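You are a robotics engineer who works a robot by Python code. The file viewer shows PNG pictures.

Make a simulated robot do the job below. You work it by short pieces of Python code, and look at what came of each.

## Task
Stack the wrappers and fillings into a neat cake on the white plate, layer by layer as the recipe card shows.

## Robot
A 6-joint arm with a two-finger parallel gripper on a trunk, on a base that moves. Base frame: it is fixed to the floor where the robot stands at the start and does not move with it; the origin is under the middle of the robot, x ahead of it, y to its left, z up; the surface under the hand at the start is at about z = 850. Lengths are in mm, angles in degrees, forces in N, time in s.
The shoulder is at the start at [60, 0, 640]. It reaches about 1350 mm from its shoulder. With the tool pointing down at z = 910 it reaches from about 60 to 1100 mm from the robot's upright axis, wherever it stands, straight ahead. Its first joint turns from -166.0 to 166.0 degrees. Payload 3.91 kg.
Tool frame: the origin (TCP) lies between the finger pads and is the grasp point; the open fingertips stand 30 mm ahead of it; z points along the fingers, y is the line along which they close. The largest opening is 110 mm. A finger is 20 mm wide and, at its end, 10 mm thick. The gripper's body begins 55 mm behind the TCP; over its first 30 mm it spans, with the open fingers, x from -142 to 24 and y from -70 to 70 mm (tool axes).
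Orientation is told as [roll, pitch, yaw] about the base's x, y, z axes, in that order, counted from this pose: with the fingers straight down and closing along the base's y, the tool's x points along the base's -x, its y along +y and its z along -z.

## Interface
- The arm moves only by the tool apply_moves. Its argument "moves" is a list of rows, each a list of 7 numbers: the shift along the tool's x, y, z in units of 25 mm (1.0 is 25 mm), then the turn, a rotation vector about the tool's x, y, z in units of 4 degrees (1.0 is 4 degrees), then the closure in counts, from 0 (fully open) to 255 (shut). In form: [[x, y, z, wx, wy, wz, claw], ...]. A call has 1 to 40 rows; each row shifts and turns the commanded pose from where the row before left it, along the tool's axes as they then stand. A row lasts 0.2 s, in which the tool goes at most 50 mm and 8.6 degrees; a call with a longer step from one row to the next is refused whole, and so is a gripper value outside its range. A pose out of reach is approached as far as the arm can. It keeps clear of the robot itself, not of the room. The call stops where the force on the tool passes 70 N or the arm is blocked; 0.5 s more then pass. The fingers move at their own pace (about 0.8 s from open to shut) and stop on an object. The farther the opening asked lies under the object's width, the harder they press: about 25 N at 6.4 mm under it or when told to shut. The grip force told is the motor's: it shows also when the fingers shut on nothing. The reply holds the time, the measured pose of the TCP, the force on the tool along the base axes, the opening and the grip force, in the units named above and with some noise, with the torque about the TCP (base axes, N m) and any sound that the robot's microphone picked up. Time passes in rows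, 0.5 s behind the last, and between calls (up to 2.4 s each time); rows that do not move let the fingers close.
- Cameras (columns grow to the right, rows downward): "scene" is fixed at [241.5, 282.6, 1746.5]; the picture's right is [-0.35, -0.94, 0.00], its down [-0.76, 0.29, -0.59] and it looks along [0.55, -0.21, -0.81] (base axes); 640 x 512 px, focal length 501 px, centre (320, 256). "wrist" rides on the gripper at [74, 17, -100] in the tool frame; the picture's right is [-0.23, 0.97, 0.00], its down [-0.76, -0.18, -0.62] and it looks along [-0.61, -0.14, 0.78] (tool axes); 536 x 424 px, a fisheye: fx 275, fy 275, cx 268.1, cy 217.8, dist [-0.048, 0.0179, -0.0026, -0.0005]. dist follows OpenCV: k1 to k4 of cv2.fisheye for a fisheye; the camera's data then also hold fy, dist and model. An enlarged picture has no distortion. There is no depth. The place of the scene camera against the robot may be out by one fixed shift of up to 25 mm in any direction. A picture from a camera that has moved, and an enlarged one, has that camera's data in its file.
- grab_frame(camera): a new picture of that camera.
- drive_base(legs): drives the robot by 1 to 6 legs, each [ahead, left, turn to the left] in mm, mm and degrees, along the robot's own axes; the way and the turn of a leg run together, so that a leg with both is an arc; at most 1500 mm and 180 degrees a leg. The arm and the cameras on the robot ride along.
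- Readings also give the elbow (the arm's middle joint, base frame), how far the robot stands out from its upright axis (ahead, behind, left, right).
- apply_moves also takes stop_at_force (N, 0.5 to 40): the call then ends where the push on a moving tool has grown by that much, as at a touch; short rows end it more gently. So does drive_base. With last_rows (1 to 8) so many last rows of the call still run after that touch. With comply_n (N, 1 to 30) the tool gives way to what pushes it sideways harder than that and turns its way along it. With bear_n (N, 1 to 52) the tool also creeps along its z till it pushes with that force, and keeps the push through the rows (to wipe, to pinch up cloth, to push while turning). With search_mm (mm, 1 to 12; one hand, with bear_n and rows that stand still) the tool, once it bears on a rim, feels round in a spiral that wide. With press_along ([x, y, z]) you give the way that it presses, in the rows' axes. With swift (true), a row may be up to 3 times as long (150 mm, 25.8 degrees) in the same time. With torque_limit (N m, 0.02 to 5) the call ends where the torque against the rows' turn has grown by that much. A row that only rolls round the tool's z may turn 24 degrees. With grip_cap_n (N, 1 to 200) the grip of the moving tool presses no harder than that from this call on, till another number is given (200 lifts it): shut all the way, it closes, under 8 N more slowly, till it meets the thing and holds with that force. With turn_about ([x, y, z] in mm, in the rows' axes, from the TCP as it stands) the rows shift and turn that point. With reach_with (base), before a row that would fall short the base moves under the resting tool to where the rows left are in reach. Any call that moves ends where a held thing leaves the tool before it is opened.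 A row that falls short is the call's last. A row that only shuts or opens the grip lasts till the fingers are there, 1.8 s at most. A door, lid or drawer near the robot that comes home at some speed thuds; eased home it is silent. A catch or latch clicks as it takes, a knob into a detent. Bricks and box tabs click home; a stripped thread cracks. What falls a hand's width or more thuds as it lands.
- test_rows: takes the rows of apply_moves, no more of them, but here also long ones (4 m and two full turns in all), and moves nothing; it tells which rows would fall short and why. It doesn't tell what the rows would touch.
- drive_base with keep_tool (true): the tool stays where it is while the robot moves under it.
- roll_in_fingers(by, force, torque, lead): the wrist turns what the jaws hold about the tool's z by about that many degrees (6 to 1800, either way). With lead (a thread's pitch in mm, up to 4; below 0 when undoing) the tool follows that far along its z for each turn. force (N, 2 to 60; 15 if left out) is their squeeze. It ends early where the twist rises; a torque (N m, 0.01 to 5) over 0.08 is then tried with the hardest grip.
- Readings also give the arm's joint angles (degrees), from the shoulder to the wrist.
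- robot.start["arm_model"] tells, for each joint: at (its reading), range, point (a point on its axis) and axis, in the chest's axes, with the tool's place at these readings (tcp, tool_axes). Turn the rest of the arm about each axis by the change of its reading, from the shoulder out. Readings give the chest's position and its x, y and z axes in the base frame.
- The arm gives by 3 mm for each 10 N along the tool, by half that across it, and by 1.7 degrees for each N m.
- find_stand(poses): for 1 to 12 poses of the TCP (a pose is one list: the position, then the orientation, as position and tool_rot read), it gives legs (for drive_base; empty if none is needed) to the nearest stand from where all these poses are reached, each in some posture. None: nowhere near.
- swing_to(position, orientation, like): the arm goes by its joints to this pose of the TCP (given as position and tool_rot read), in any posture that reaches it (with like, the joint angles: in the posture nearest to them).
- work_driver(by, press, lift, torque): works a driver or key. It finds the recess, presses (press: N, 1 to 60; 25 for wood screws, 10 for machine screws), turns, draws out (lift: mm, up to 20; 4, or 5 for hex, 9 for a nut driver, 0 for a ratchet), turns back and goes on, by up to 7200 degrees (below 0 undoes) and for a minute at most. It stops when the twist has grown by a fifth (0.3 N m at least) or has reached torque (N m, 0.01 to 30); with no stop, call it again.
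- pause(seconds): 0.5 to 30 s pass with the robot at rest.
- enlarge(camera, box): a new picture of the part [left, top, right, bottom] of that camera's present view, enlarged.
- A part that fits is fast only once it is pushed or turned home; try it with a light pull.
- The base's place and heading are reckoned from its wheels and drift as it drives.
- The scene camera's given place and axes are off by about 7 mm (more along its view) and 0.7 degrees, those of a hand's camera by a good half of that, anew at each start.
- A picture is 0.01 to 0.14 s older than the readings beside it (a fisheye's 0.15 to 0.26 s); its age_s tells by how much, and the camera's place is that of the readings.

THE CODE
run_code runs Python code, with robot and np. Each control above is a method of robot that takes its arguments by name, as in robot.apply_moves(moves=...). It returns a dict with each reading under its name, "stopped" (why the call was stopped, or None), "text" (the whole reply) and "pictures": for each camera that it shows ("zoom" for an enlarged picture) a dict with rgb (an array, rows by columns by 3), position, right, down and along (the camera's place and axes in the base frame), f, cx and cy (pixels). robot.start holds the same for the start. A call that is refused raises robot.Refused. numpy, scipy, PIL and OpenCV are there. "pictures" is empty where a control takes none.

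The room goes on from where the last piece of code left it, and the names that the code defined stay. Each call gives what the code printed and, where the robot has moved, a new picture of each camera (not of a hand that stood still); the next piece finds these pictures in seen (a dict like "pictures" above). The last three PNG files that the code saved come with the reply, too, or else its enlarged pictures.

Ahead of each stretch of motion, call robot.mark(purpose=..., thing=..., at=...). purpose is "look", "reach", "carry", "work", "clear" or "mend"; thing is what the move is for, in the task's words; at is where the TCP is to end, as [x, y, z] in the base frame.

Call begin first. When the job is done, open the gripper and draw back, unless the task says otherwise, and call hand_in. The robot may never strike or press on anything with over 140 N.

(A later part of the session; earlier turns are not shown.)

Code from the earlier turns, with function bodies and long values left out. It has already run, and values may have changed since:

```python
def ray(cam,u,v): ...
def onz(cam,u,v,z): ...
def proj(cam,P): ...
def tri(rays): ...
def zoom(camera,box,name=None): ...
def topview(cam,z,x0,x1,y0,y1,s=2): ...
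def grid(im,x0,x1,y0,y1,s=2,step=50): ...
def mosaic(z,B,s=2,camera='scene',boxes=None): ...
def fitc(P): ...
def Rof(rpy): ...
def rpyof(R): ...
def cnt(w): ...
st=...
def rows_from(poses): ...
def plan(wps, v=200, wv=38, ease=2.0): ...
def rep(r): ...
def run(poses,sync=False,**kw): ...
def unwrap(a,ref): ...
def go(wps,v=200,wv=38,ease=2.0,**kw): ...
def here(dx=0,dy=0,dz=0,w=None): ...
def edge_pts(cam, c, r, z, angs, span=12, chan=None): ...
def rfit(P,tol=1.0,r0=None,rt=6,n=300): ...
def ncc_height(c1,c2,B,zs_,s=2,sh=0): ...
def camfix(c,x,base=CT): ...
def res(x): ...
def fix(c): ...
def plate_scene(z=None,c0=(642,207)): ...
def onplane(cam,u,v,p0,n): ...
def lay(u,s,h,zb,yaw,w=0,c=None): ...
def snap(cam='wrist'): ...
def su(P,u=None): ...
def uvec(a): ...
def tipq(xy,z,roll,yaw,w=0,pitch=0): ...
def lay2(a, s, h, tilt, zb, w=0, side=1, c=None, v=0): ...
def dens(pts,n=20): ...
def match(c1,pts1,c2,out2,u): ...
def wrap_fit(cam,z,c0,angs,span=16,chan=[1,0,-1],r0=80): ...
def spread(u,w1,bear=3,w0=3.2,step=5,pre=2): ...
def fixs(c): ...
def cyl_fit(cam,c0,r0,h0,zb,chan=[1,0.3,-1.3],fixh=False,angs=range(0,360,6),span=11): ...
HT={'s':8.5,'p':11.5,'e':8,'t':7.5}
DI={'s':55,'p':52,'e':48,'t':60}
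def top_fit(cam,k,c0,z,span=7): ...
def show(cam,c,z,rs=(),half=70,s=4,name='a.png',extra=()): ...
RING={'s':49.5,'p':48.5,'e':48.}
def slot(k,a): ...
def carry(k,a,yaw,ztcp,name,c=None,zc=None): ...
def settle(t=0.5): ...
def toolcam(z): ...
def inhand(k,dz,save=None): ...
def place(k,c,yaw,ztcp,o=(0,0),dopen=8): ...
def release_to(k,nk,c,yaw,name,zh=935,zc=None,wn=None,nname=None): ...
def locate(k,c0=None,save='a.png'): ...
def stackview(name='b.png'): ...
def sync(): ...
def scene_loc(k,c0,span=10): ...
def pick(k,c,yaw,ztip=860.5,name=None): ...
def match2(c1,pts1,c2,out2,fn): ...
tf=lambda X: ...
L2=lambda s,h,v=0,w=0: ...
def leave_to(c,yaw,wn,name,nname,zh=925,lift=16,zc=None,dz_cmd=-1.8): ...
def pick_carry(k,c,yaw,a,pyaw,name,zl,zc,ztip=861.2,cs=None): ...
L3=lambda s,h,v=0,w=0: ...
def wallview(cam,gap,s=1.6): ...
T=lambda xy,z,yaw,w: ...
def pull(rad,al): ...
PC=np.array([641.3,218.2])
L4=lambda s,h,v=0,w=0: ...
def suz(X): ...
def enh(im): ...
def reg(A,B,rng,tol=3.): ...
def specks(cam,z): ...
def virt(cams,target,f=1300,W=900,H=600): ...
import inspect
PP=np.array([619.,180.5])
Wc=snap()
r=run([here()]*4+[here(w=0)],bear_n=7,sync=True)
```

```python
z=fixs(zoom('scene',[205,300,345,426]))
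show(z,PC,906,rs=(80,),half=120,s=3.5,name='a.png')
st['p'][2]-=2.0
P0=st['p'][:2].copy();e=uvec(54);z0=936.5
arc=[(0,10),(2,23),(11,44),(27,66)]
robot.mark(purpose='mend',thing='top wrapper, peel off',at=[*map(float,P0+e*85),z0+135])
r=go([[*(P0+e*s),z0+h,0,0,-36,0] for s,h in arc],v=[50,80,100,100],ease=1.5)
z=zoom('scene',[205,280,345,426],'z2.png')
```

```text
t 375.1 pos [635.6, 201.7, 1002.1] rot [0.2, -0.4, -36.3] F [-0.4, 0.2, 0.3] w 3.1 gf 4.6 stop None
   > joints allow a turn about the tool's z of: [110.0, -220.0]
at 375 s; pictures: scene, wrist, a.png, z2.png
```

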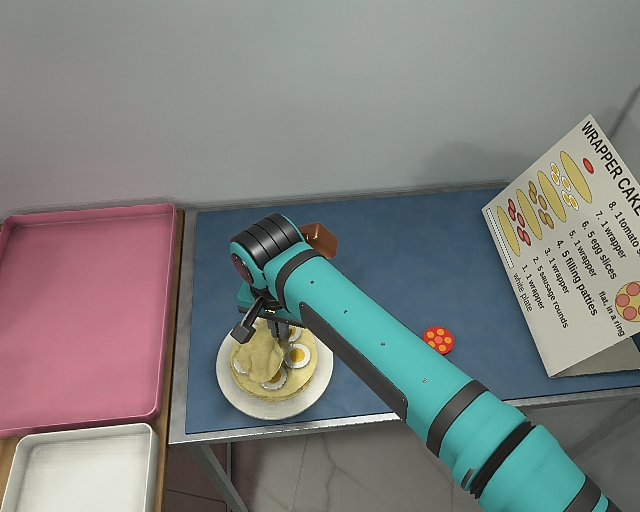

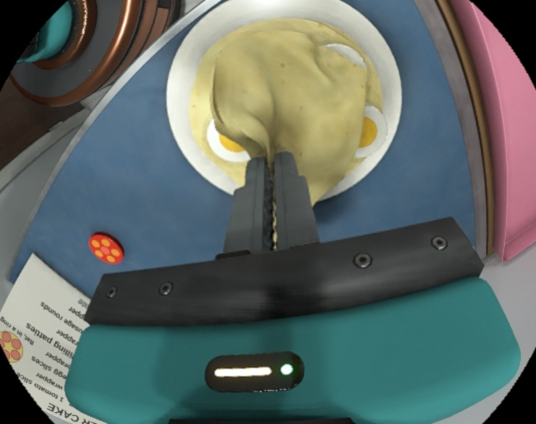

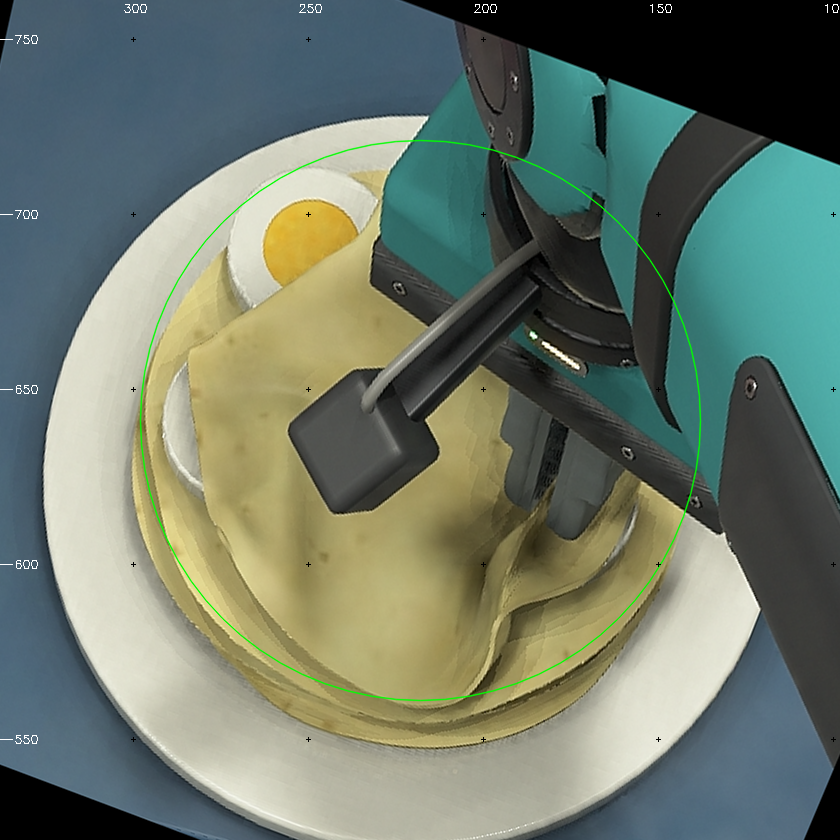

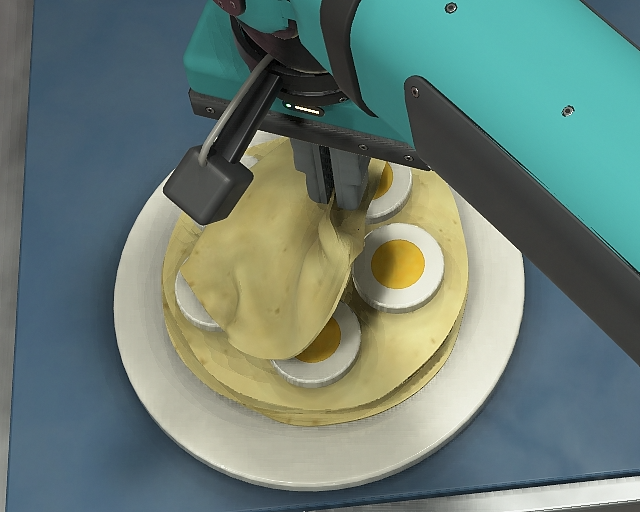

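```python
arc=[(48,87),(70,104),(86,124),(97,148)]
wps=[[*(P0+e*s),z0+h,0,0,-36,0] for s,h in arc]+[[730,285,1095,0,0,-30,0],[820,315,1085,0,0,-16,0],[875,335,1050,0,0,-8,0]]
robot.mark(purpose='mend',thing='top wrapper, to the edge of the mat',at=[875.,335.,1050.])
r=go(wps,v=[100,100,100,100,140,140,110],ease=1.5)
settle()
z=zoom('scene',[150,170,310,330],'z1.png')
z=zoom('wrist',[170,20,400,240],'z2.png')
z=fixs(zoom('scene',[205,300,345,426]))
show(z,PC,904.5,rs=(80,),half=120,s=3.5,name='a.png',extra=[(slot('e',a),23) for a in (-53,19,91,163,235)])
```

```text
t 379.6 pos [875.5, 334.9, 1050.9] rot [-0.2, -0.1, -8.5] F [0.3, 1.2, -0.6] w 3.1 gf 5.1 stop None
   > joints allow a turn about the tool's z of: [140.0, -200.0]
at 382 s; pictures: scene, wrist, z1.png, z2.png, a.png
```

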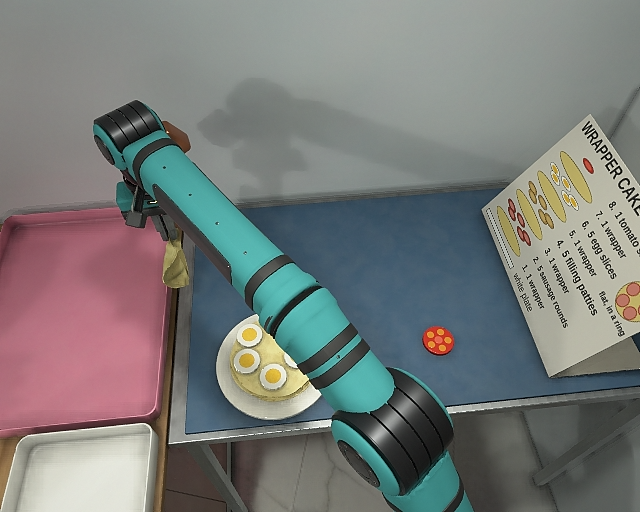

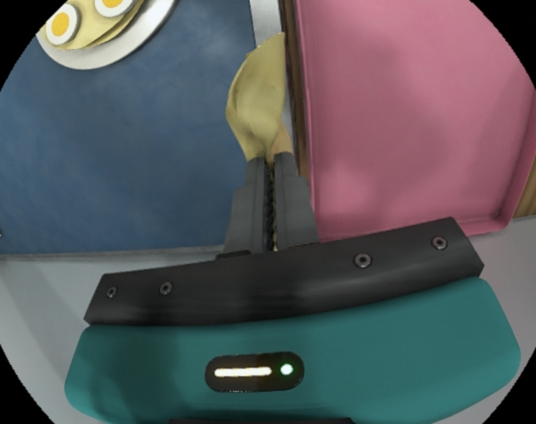

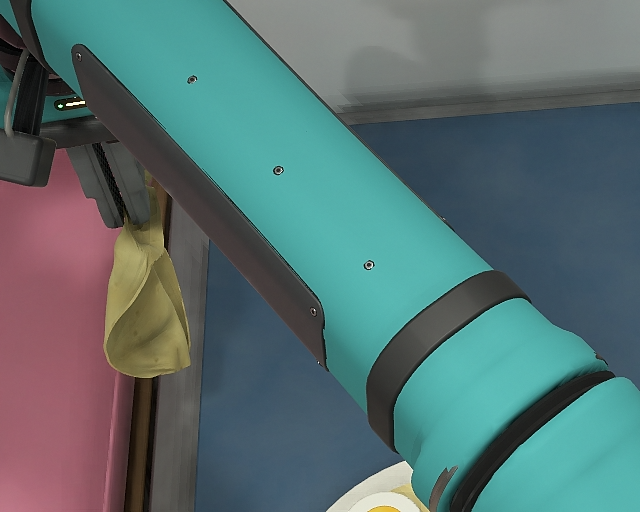

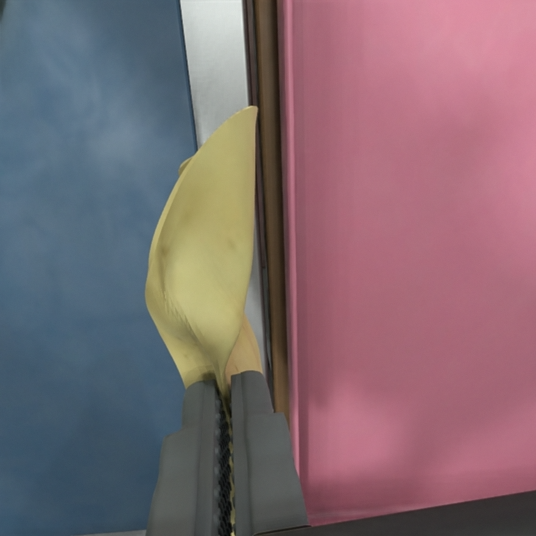

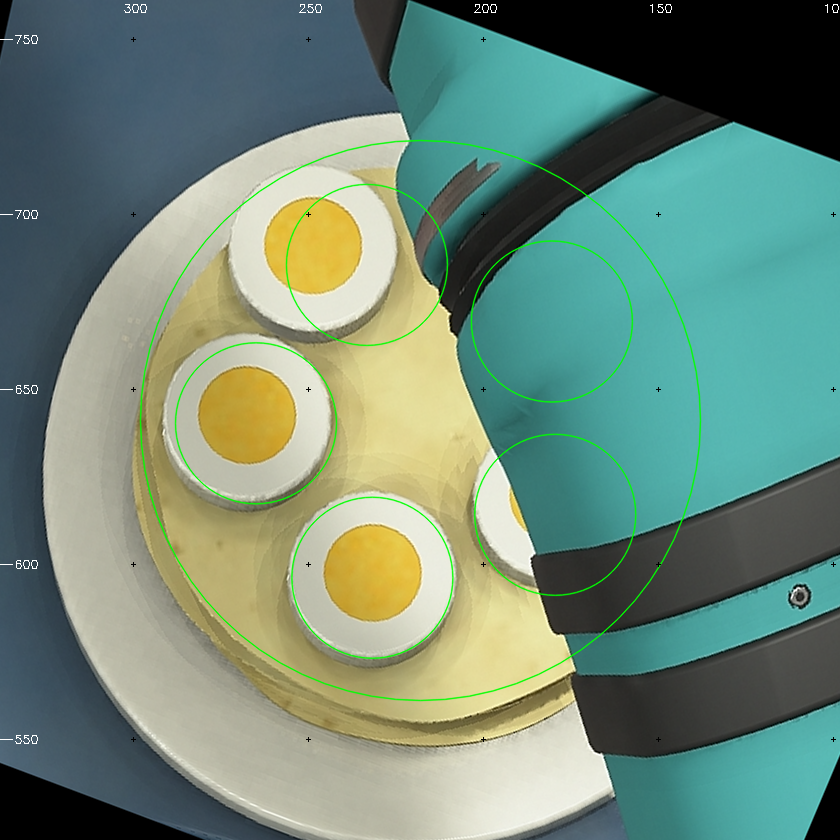

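```python
zs=fixs(zoom('scene',[145,225,215,295],'z1.png'))
zw=fix(zoom('wrist',[205,15,325,175],'z2.png'))
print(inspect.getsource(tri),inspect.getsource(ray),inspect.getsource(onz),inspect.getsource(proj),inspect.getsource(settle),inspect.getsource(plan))
```

```text
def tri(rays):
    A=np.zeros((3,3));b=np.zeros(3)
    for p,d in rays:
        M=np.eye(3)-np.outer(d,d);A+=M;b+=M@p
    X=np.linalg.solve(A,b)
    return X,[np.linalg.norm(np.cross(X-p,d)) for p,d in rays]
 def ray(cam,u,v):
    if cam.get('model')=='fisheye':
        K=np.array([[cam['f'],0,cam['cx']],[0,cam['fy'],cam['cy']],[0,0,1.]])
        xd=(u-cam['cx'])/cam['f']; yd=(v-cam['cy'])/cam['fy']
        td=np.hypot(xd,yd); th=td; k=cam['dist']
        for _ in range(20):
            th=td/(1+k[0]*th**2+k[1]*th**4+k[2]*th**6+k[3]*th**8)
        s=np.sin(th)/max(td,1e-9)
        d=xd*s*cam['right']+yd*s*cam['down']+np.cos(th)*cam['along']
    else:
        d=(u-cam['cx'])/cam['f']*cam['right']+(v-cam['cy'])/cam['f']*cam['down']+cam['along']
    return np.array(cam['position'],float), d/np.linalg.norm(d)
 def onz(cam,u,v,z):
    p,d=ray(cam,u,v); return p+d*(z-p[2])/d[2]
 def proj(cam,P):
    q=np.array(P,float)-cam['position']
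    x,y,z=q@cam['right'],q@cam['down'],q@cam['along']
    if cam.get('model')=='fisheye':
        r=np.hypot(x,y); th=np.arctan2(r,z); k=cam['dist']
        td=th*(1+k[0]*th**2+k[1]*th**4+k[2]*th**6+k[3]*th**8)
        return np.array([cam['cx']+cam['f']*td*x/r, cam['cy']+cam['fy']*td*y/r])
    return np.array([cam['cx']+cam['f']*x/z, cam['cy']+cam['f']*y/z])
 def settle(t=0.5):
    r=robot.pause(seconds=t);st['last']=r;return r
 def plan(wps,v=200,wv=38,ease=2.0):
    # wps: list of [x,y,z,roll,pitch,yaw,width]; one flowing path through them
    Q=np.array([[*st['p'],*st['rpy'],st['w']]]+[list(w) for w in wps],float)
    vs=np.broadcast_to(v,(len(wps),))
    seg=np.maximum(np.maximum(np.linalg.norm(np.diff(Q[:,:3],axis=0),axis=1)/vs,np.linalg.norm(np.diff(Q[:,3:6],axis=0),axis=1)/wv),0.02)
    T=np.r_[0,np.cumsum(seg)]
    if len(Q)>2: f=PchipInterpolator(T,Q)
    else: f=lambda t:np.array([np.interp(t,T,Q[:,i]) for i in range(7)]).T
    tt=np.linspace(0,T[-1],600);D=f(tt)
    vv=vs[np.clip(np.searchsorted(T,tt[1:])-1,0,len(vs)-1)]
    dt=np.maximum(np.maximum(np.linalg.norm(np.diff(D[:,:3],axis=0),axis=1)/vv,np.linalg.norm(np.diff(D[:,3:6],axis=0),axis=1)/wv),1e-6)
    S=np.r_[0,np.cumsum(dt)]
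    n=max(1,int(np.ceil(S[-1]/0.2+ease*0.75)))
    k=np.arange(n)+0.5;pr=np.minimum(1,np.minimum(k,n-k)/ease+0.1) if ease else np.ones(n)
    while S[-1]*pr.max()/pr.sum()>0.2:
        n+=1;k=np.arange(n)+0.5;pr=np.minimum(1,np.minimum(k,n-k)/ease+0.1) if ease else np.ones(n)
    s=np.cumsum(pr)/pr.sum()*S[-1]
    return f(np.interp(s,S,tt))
at 382 s; pictures: z1.png, z2.png
```

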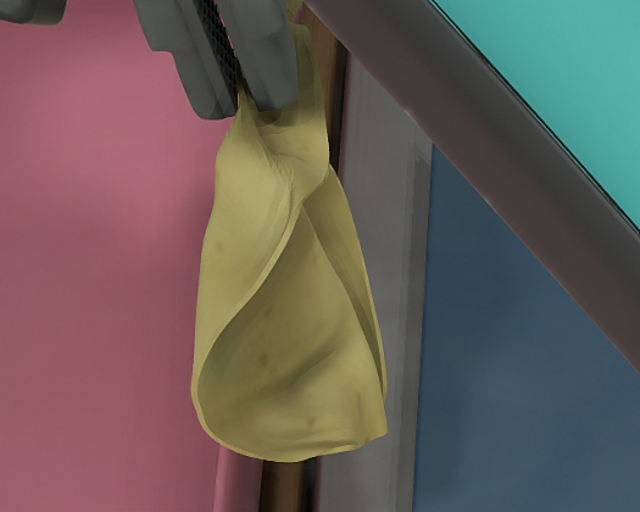

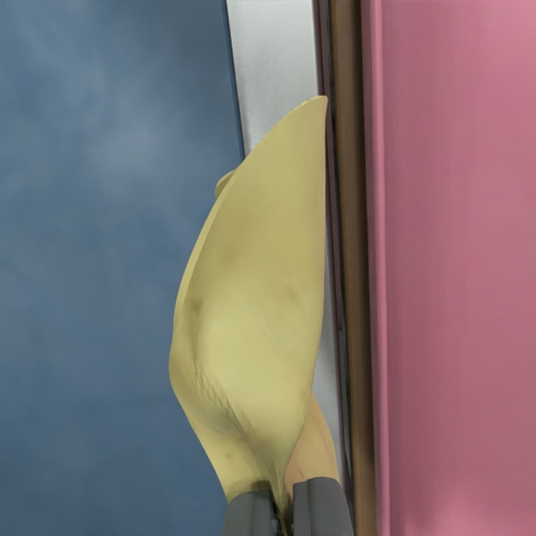

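```python
for a,b in [((195,405),(326,98)),((385,432),(217,188)),((300,205),(172,365))]:
    X,e=tri([ray(zs,*a),ray(zw,*b)]);print(X.round(1),np.round(e,1),'u,v',round(0.968*X[0]-0.25*X[1],1),round(0.25*X[0]+0.968*X[1],1))
p=st['last']['position'];print(p,0.968*p[0]-0.25*p[1],0.25*p[0]+0.968*p[1])
for uv,zz in [((229,5),858.5),((243,150),858.5),((314,5),850),((322,150),850),((368,5),880)]:
    X=onz(zw,*uv,zz);print(X.round(1),round(0.25*X[0]+0.968*X[1],1))
for uv,zz in [((432,150),858.5),((414,500),858.5),((340,180),850),((318,500),850)]:
    X=onz(zs,*uv,zz);print(X.round(1),round(0.25*X[0]+0.968*X[1],1))
```

```text
[808.6 369.2 986.5] [0.2 0.2] u,v 690.4 559.5
[817.1 333.8 938. ] [4.5 4.5] u,v 707.5 527.4
[ 833.9  328.2 1021.7] [2.1 2.1] u,v 725.1 526.2
[875.1, 334.5, 1051.2] 763.4718 542.571
[776.4 355.  858.5] 537.7
[812.8 343.9 858.5] 536.0
[786.1 381.2 850. ] 565.5
[823.9 370.6 850. ] 564.7
[794.2 394.2 880. ] 580.1
[971.3 299.9 858.5] 533.1
[849.3 331.7 858.5] 533.4
[976.8 329.  850. ] 562.7
[864.9 358.1 850. ] 562.9
at 382 s; pictures: none, as the robot has not moved
```

```python
def uv2(u,v): return np.array([0.968*u+0.25*v,-0.25*u+0.968*v])
def touv(X): return np.array([0.968*X[0]-0.25*X[1],0.25*X[0]+0.968*X[1]])
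robot.mark(purpose='mend',thing='top wrapper, rolled edge behind the edge of the mat',at=[*map(float,uv2(775,563)),993.])
r=go([[*uv2(772,558),1025,0,0,-3,0],[*uv2(775,563),993,0,0,0,0]],v=[80,60])
settle()
S=snap('scene');c=proj(fixs(S),[*uv2(760,555),900])
zs=fixs(zoom('scene',[c[0]-40,c[1]-40,c[0]+40,c[1]+40],'z1.png'))
zw=fix(zoom('wrist',[195,15,345,195],'z2.png'))
```

```text
t 383.7 pos [889.2, 352.0, 992.8] rot [-0.1, -0.4, -0.5] F [0.2, 0.2, -0.4] w 3.1 gf 4.7 stop None
   > joints allow a turn about the tool's z of: [150.0, -190.0]
at 385 s; pictures: scene, wrist, z1.png, z2.png
```

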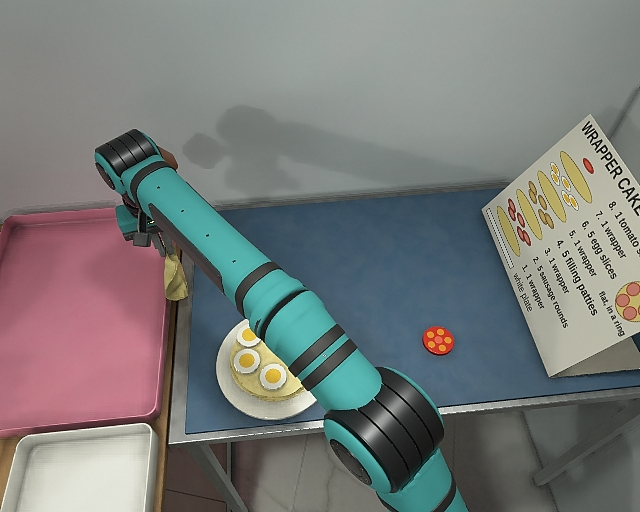

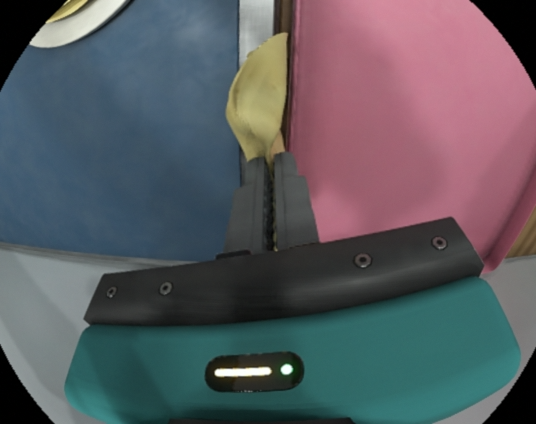

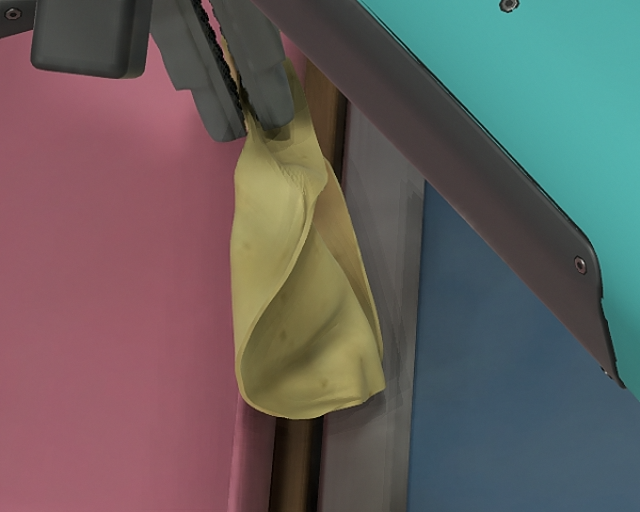

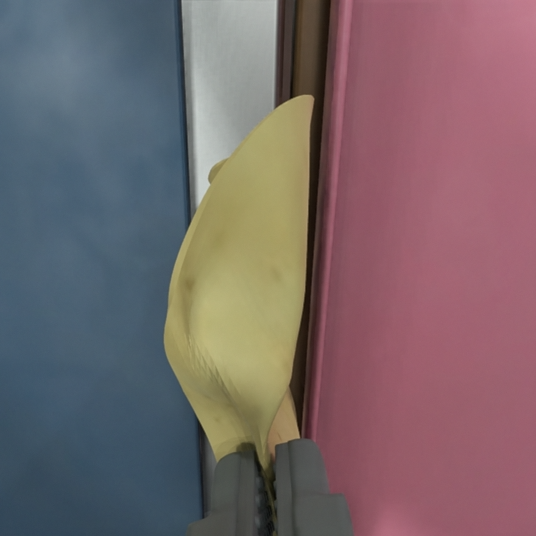

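```python
arc=[(775,564,948),(775,558,937),(777,532,933),(779,506,923),(781,486,906),(783,471,886),(784,462,873)]
robot.mark(purpose='mend',thing='top wrapper, draw the rolled edge open',at=[*map(float,uv2(784,462)),903.])
r=go([[*uv2(u,v),z+30,0,0,0,0] for u,v,z in arc],v=70,ease=1.5)
settle()
S=snap('scene');c=proj(fixs(S),[*uv2(775,510),870])
zs=fixs(zoom('scene',[c[0]-45,c[1]-45,c[0]+55,c[1]+45],'z1.png'))
zw=fix(zoom('wrist',[215,15,475,245],'z2.png'))
```

```text
t 387.3 pos [873.9, 251.3, 903.7] rot [-0.1, -0.4, -0.4] F [0.8, 0.1, -0.3] w 3.1 gf 4.0 stop None
   > joints allow a turn about the tool's z of: [150.0, -190.0]
at 388 s; pictures: scene, wrist, z1.png, z2.png
```

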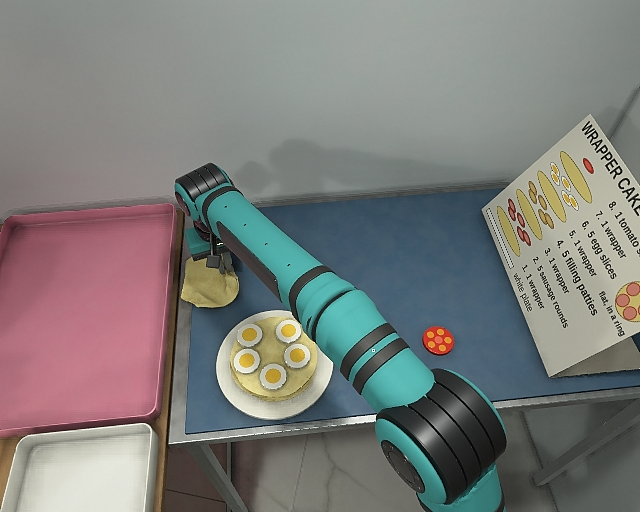

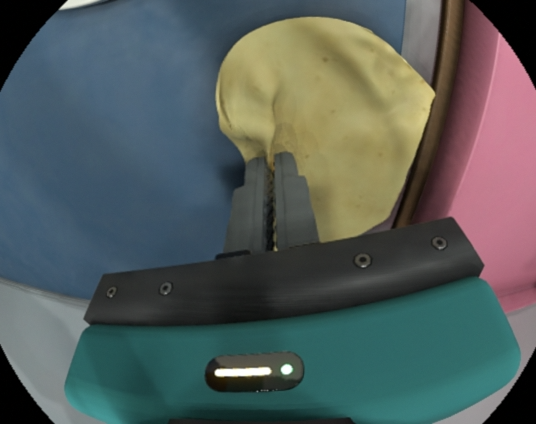

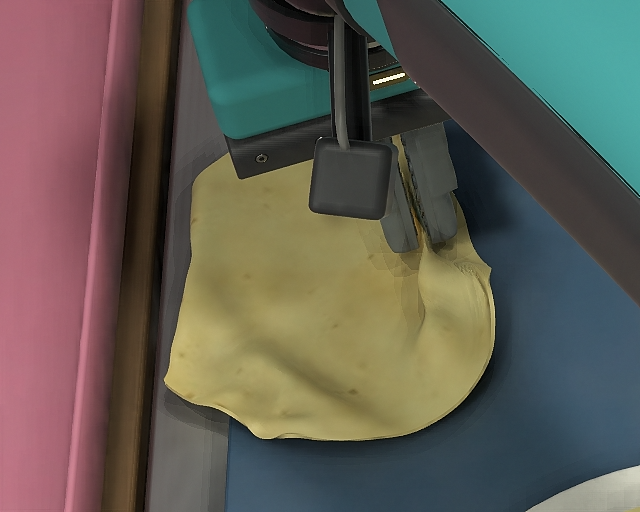

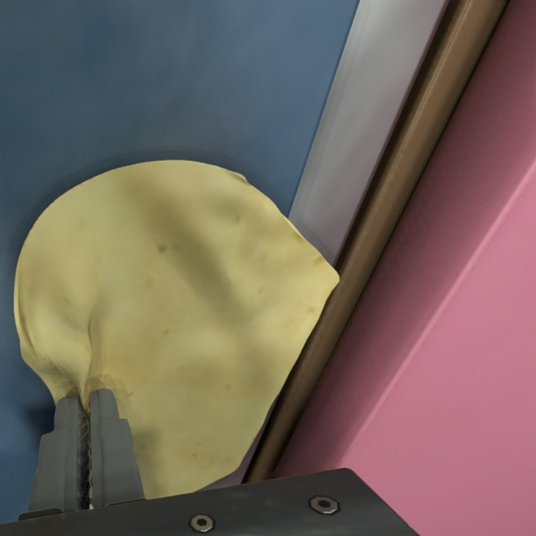

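```python
robot.mark(purpose='mend',thing='top wrapper, draw the rolled edge open',at=[*map(float,uv2(788,392)),893.])
r=go([[*uv2(785,452),895,0,0,0,0],[*uv2(786,432),893,0,0,0,0]],v=35,ease=1.0)
S=snap('scene');c=proj(fixs(S),[*uv2(775,490),870])
zs=fixs(zoom('scene',[c[0]-45,c[1]-45,c[0]+55,c[1]+45],'z1.png'))
zw=fix(zoom('wrist',[215,15,475,245],'z2.png'))
```

```text
t 389.3 pos [868.8, 221.4, 894.5] rot [-0.1, -0.4, -0.4] F [0.3, 0.3, 0.9] w 3.6 gf 4.9 stop None
   > joints allow a turn about the tool's z of: [150.0, -180.0]
at 389 s; pictures: scene, wrist, z1.png, z2.png
```

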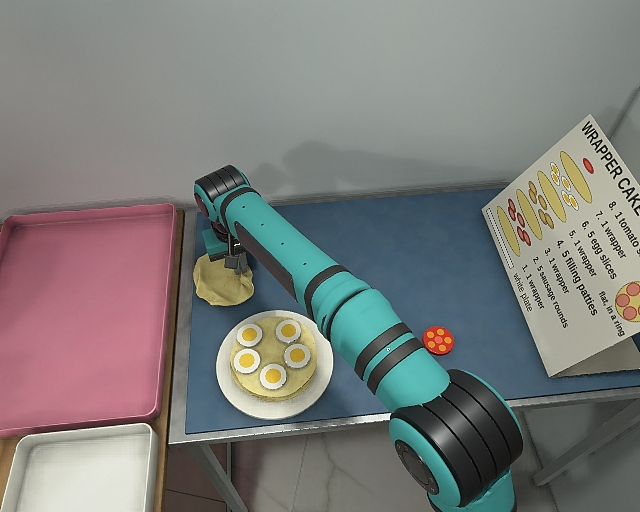

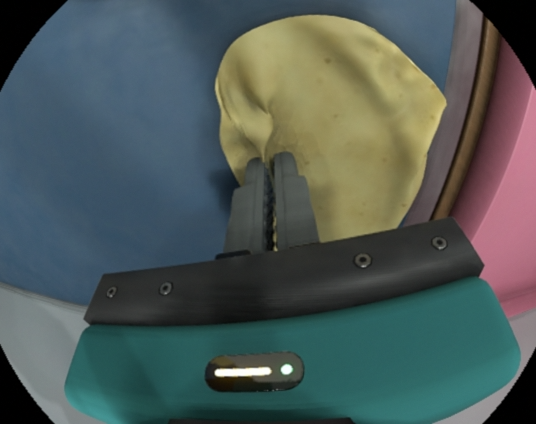

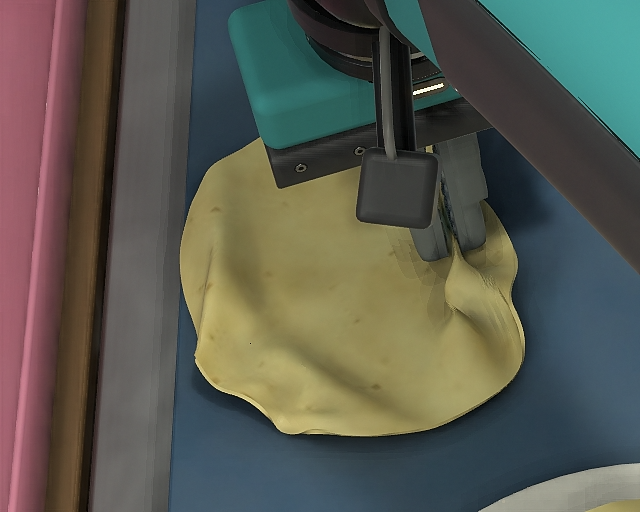

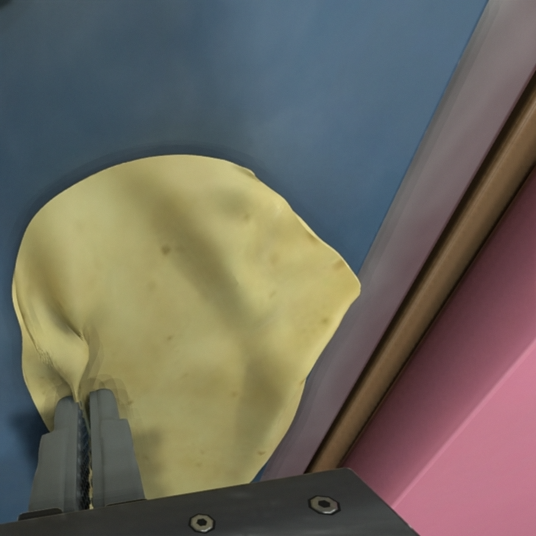

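```python
r=go([[*uv2(787,400),893,0,0,0,0]],v=35,ease=1.0)
S=snap('scene');c=proj(fixs(S),[*uv2(775,460),870])
zs=fixs(zoom('scene',[c[0]-45,c[1]-45,c[0]+55,c[1]+45],'z1.png'))
zw=fix(zoom('wrist',[215,15,475,245],'z2.png'))
show(snap(),uv2(785,445),861,rs=(80,),half=110,s=3.5,name='a.png')
```

```text
t 390.8 pos [861.2, 191.4, 893.8] rot [-0.1, -0.4, -0.4] F [0.7, -0.1, 0.5] w 3.6 gf 4.8 stop None
   > joints allow a turn about the tool's z of: [150.0, -180.0]
at 391 s; pictures: scene, wrist, z1.png, z2.png, a.png
```

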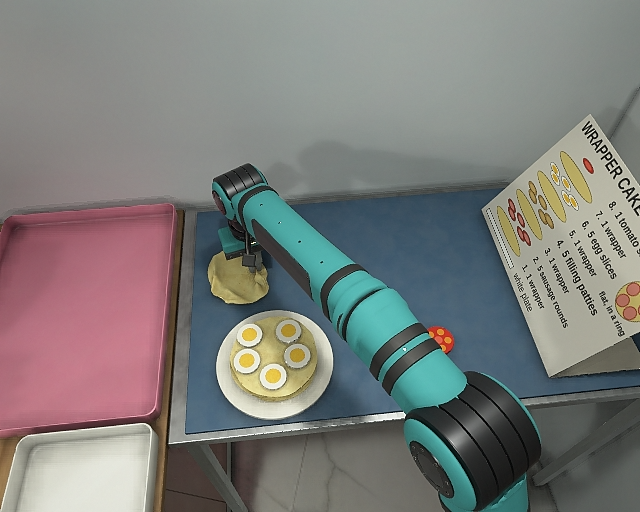

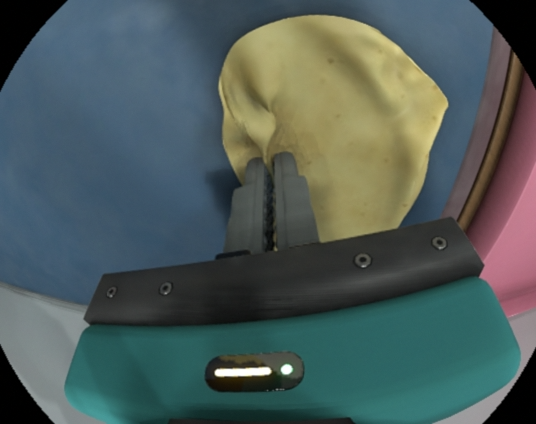

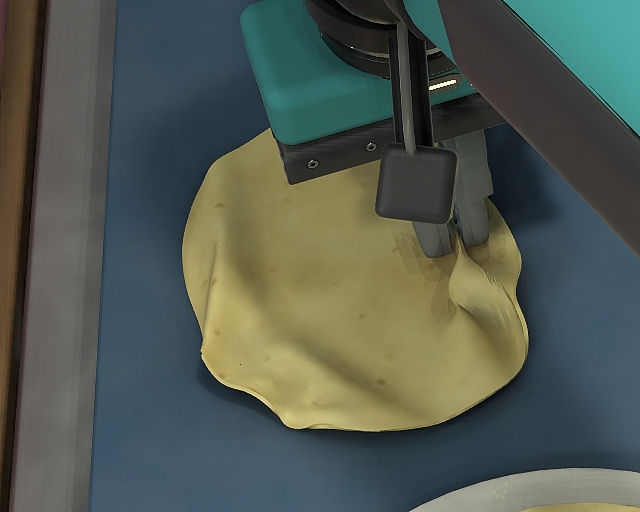

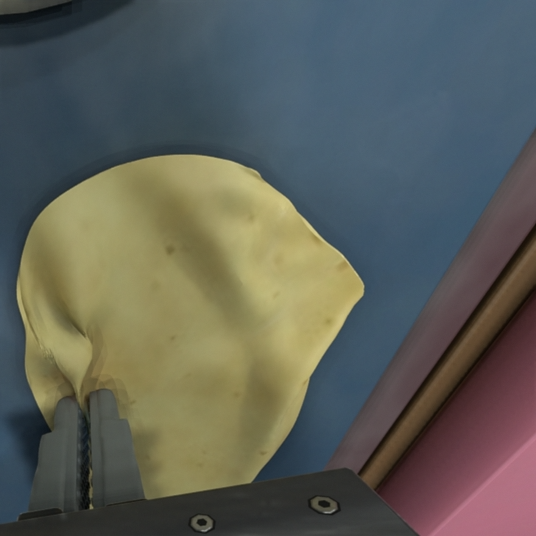

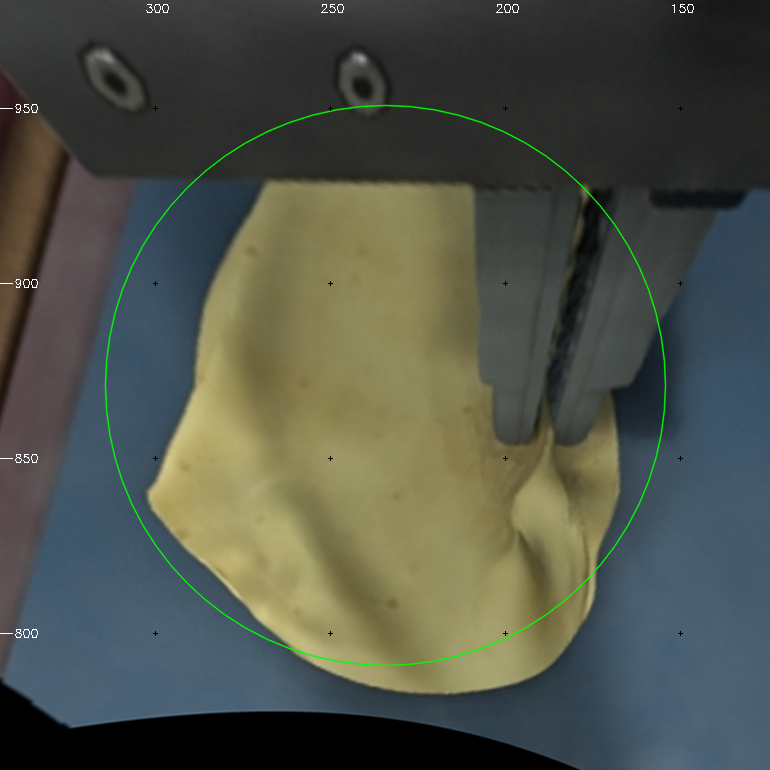

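```python
sync()
robot.mark(purpose='mend',thing='top wrapper, spread the pinch flat',at=[861.,175.,891.])
r=spread(np.array([0,-1.]),36,bear=8,w0=3.4,step=5,pre=3)
S=snap('scene');c=proj(fixs(S),[*uv2(775,440),870])
zs=fixs(zoom('scene',[c[0]-45,c[1]-45,c[0]+55,c[1]+45],'z1.png'))
zw=fix(zoom('wrist',[180,15,475,245],'z2.png'))
```

```text
t 393.3 pos [861.0, 175.9, 889.9] rot [0.2, -0.5, -0.5] F [-0.7, 2.8, 7.4] w 34.4 gf 0.0 stop None
   > joints allow a turn about the tool's z of: [160.0, -180.0]
at 393 s; pictures: scene, wrist, z1.png, z2.png
```

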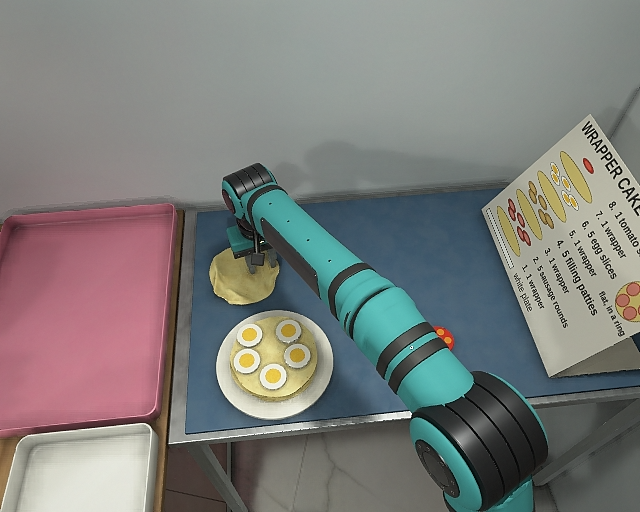

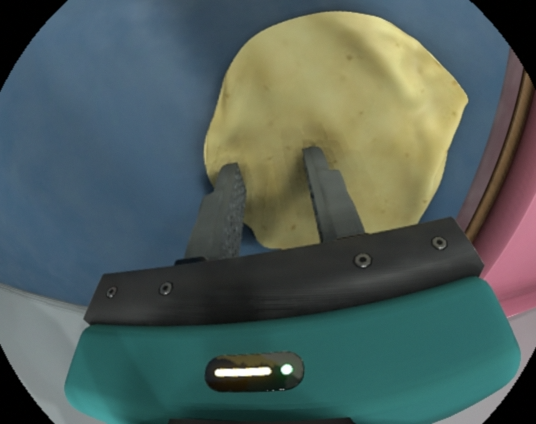

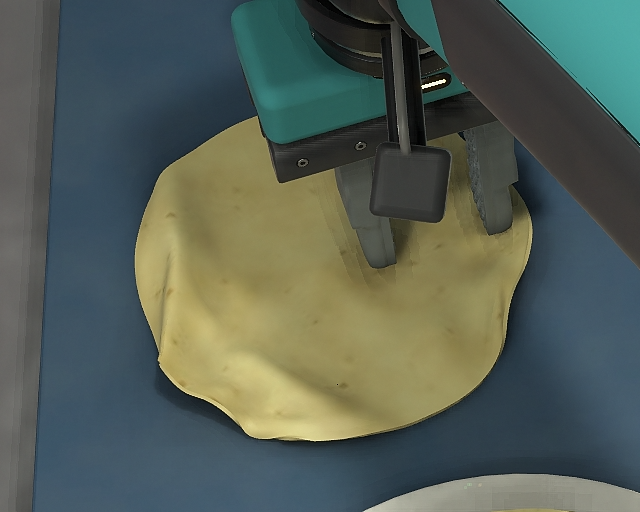

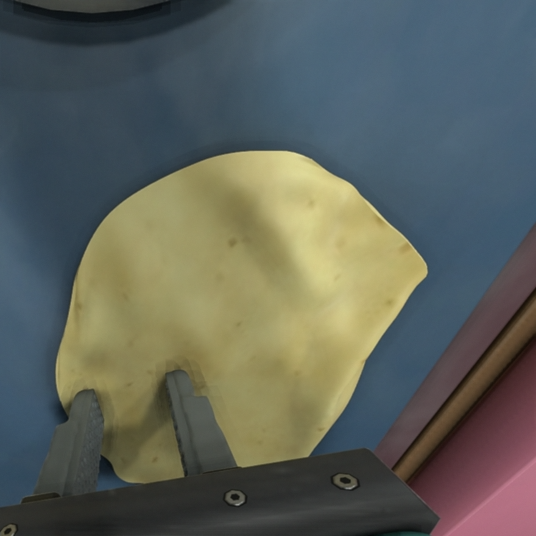

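```python
print(DI,HT,RING)
sync();st['p'][2]-=2.4
p=st['p'].copy();E0=np.array([691.,249.]);wn=DI['e']+14
robot.mark(purpose='mend',thing='shifted egg slice',at=[691.,249.,950.])
r=go([[*p[:2],p[2]+20,0,0,0,36],[835,186,945,0,0,-10,40],[725,236,962,0,0,-53,wn],[*E0,950,0,0,-60,wn]],v=[70,170,200,110])
settle()
Wc=snap();uv=proj(Wc,[*E0,904.5]);zz=fix(zoom('wrist',[max(0,uv[0]-70),max(0,uv[1]-65),uv[0]+70,uv[1]+65]))
ft=top_fit(zz,'e',E0,904.5,span=8);print(ft)
show(Wc,PC,904.5,rs=(80,),half=100,s=4,name='a.png',extra=[(ft[0],ft[1])]+[(slot('e',a),23.5) for a in (-53,19,91,163,235)])
zs=fixs(zoom('scene',[195,235,295,315],'z1.png'))
```

```text
{'s': 55, 'p': 52, 'e': 48, 't': 60} {'s': 8.5, 'p': 11.5, 'e': 8, 't': 7.5} {'s': 49.5, 'p': 48.5, 'e': 47.0}
t 396.1 pos [691.3, 246.3, 951.0] rot [-0.4, -0.1, -59.7] F [0.3, -0.6, 0.2] w 61.6 gf 0.1 stop None
   > joints allow a turn about the tool's z of: [90.0, -250.0]
(array([690.3, 247.2]), np.float64(23.9), np.float64(0.13), 53, 72)
at 397 s; pictures: scene, wrist, a.png, z1.png
```

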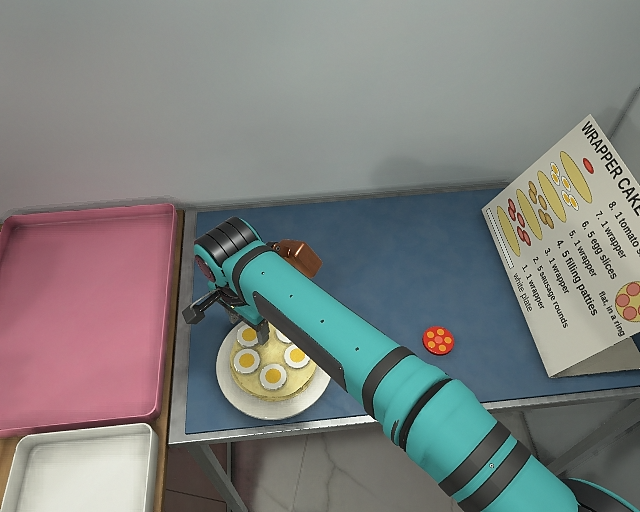

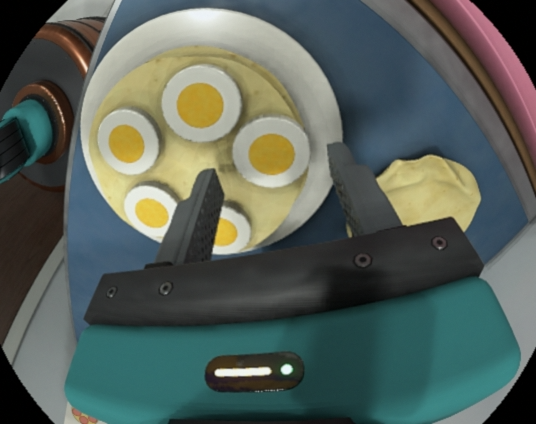

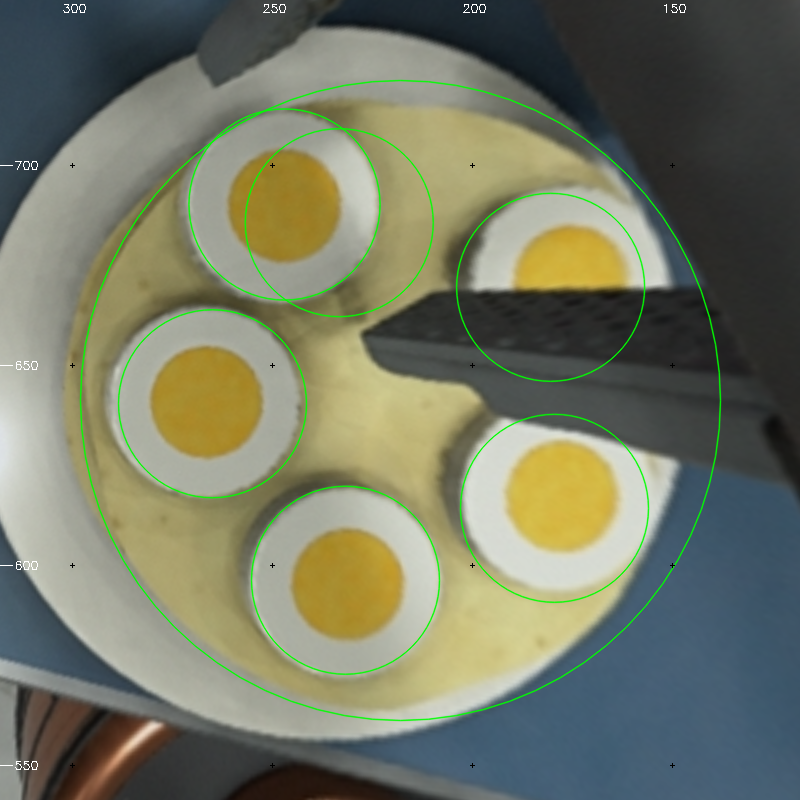

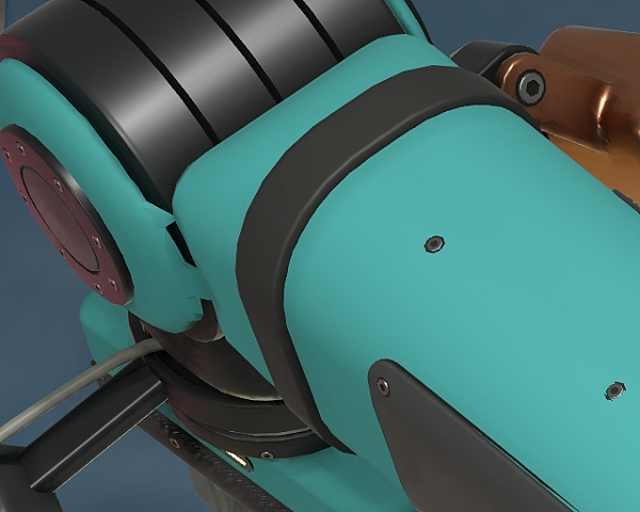

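```python
sync();E0=ft[0];E1=np.array([685.5,232.5]);d=48
robot.mark(purpose='mend',thing='shifted egg slice',at=[*map(float,E0),929.])
P=plan([[*E0,940,0,0,-60,d+13],[*E0,929,0,0,-60,d+13]],v=[60,35])
r=run(list(P)+[P[-1]]*2+[[*P[-1][:6],d-3.5]])
assert abs(r['width']-d)<2.6 and r['grasp_force']>4,'no grip'
robot.mark(purpose='mend',thing='shifted egg slice, back into the ring',at=[*map(float,E1),929.])
r=go([[*E0,933,0,0,-60,d-3.5],[*(E0*0.15+E1*0.85),934,0,0,-60,d-3.5],[*E1,929.2,0,0,-60,d-3.5]],v=[25,35,20],ease=1.0)
settle()
show(snap(),PC,904.5,rs=(80,),half=100,s=4,name='a.png',extra=[(E1,24)])
```

```text
t 399.1 pos [690.3, 247.6, 928.2] rot [0.0, -0.2, -60.2] F [-0.5, 0.0, -0.4] w 47.2 gf 9.4 stop None
   > mean force: [0.12, 0.1, 0.15]
   > joints allow a turn about the tool's z of: [90.0, -250.0]
t 400.5 pos [684.7, 233.6, 928.5] rot [0.0, -0.2, -60.2] F [0.0, 0.8, -0.6] w 47.2 gf 9.8 stop None
   > joints allow a turn about the tool's z of: [90.0, -250.0]
at 401 s; pictures: scene, wrist, a.png
```

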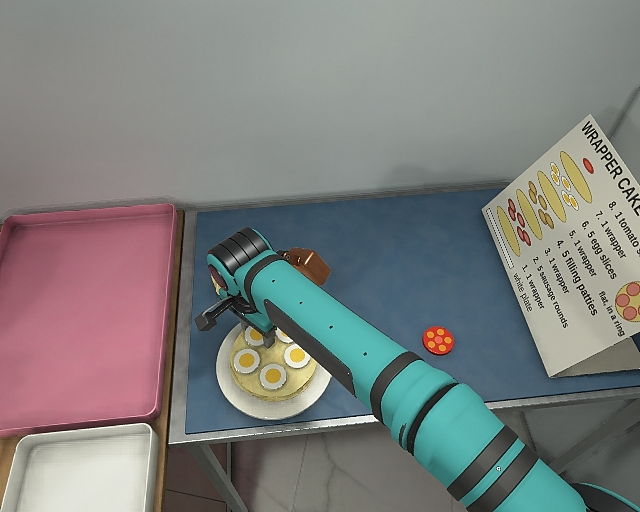

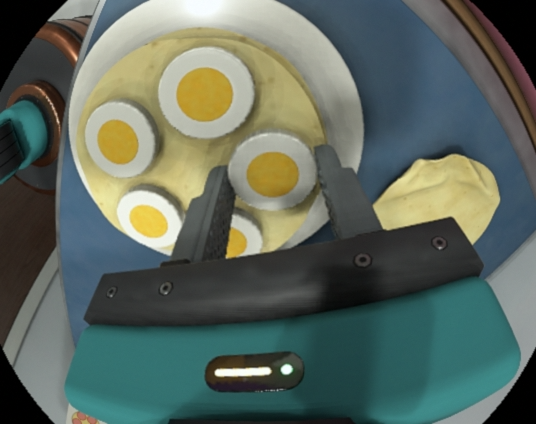

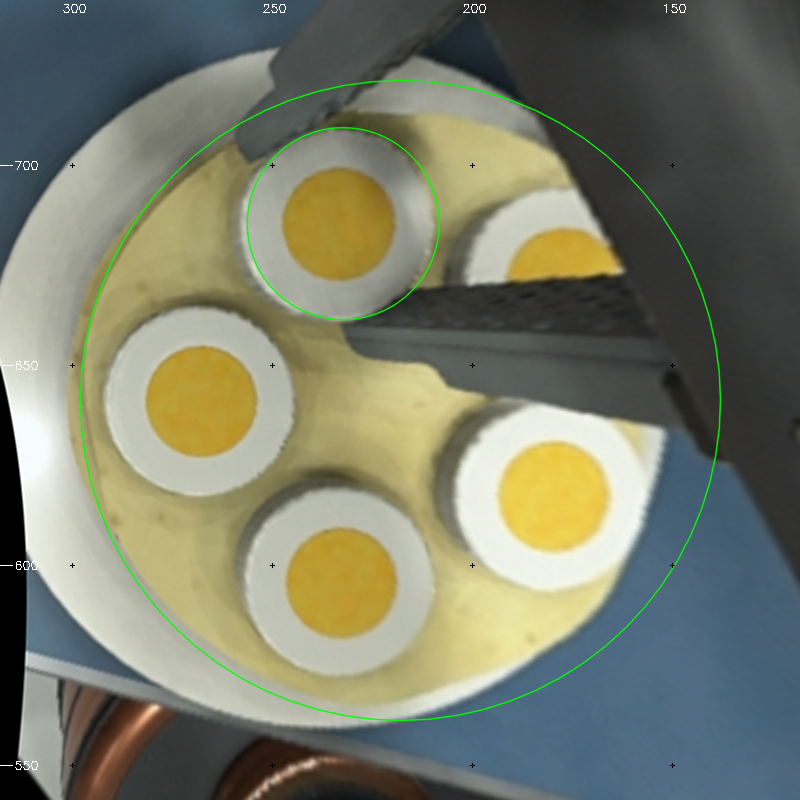

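```python
zw=fix(zoom('wrist',[365,130,515,260],'z1.png'))
show(snap(),(866,235),862,rs=(80,),half=110,s=3.5,name='a.png')
```

```text
at 401 s; pictures: z1.png, a.png
```

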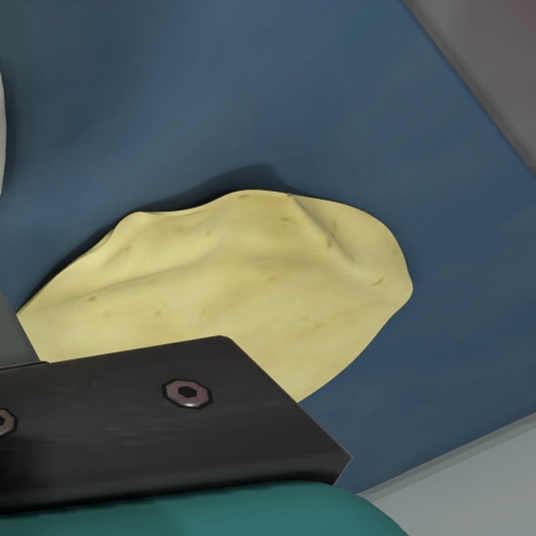

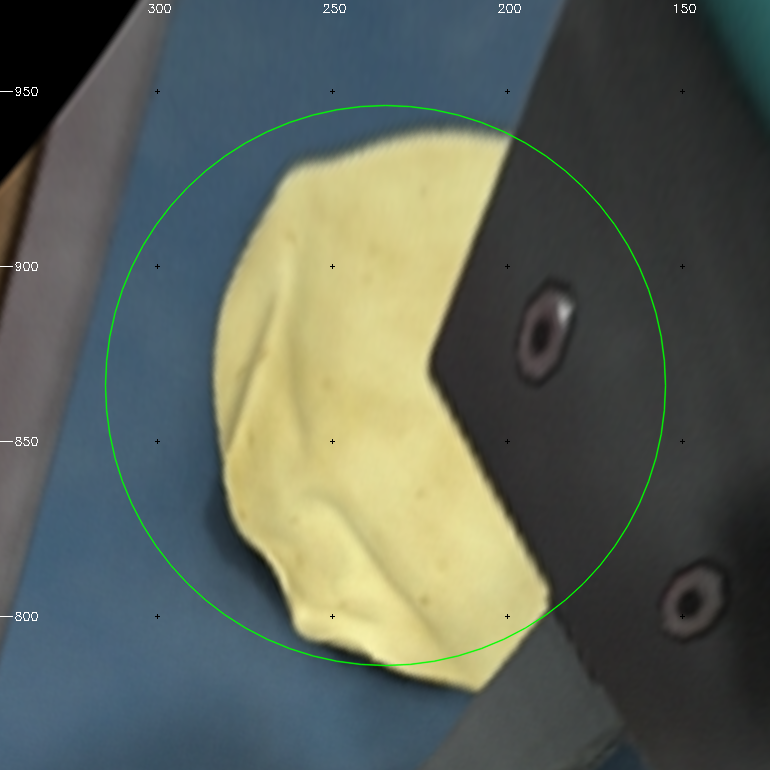

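```python
sync();p=st['p'].copy();wo=55
robot.mark(purpose='clear',thing='egg slice',at=[float(p[0]),float(p[1]),float(p[2]+22)])
first=[here(w=wo)];w_=st['w'];st['w']=wo
P=plan([[*p[:2],p[2]+18,0,0,-60,wo],[725,238,960,0,0,-48,45],[800,250,945,0,0,-22,22],[822,255,925,0,0,-15,14]],v=[80,170,200,110])
st['w']=w_
robot.mark(purpose='mend',thing='top wrapper, humps',at=[822.,255.,925.])
r=run(first+list(P));settle()
Wc=snap()
show(Wc,(855,220),861,rs=(80,),half=110,s=3.5,name='a.png')
zs=fixs(zoom('scene',[195,235,295,315],'z1.png'))
zw=fix(zoom('wrist',[170,50,400,250],'z2.png'))
```

```text
t 404.2 pos [822.5, 255.7, 924.0] rot [-0.2, 0.1, -15.2] F [0.3, -0.4, -0.4] w 14.2 gf 0.0 stop None
   > joints allow a turn about the tool's z of: [130.0, -200.0]
at 405 s; pictures: scene, wrist, a.png, z1.png, z2.png
```

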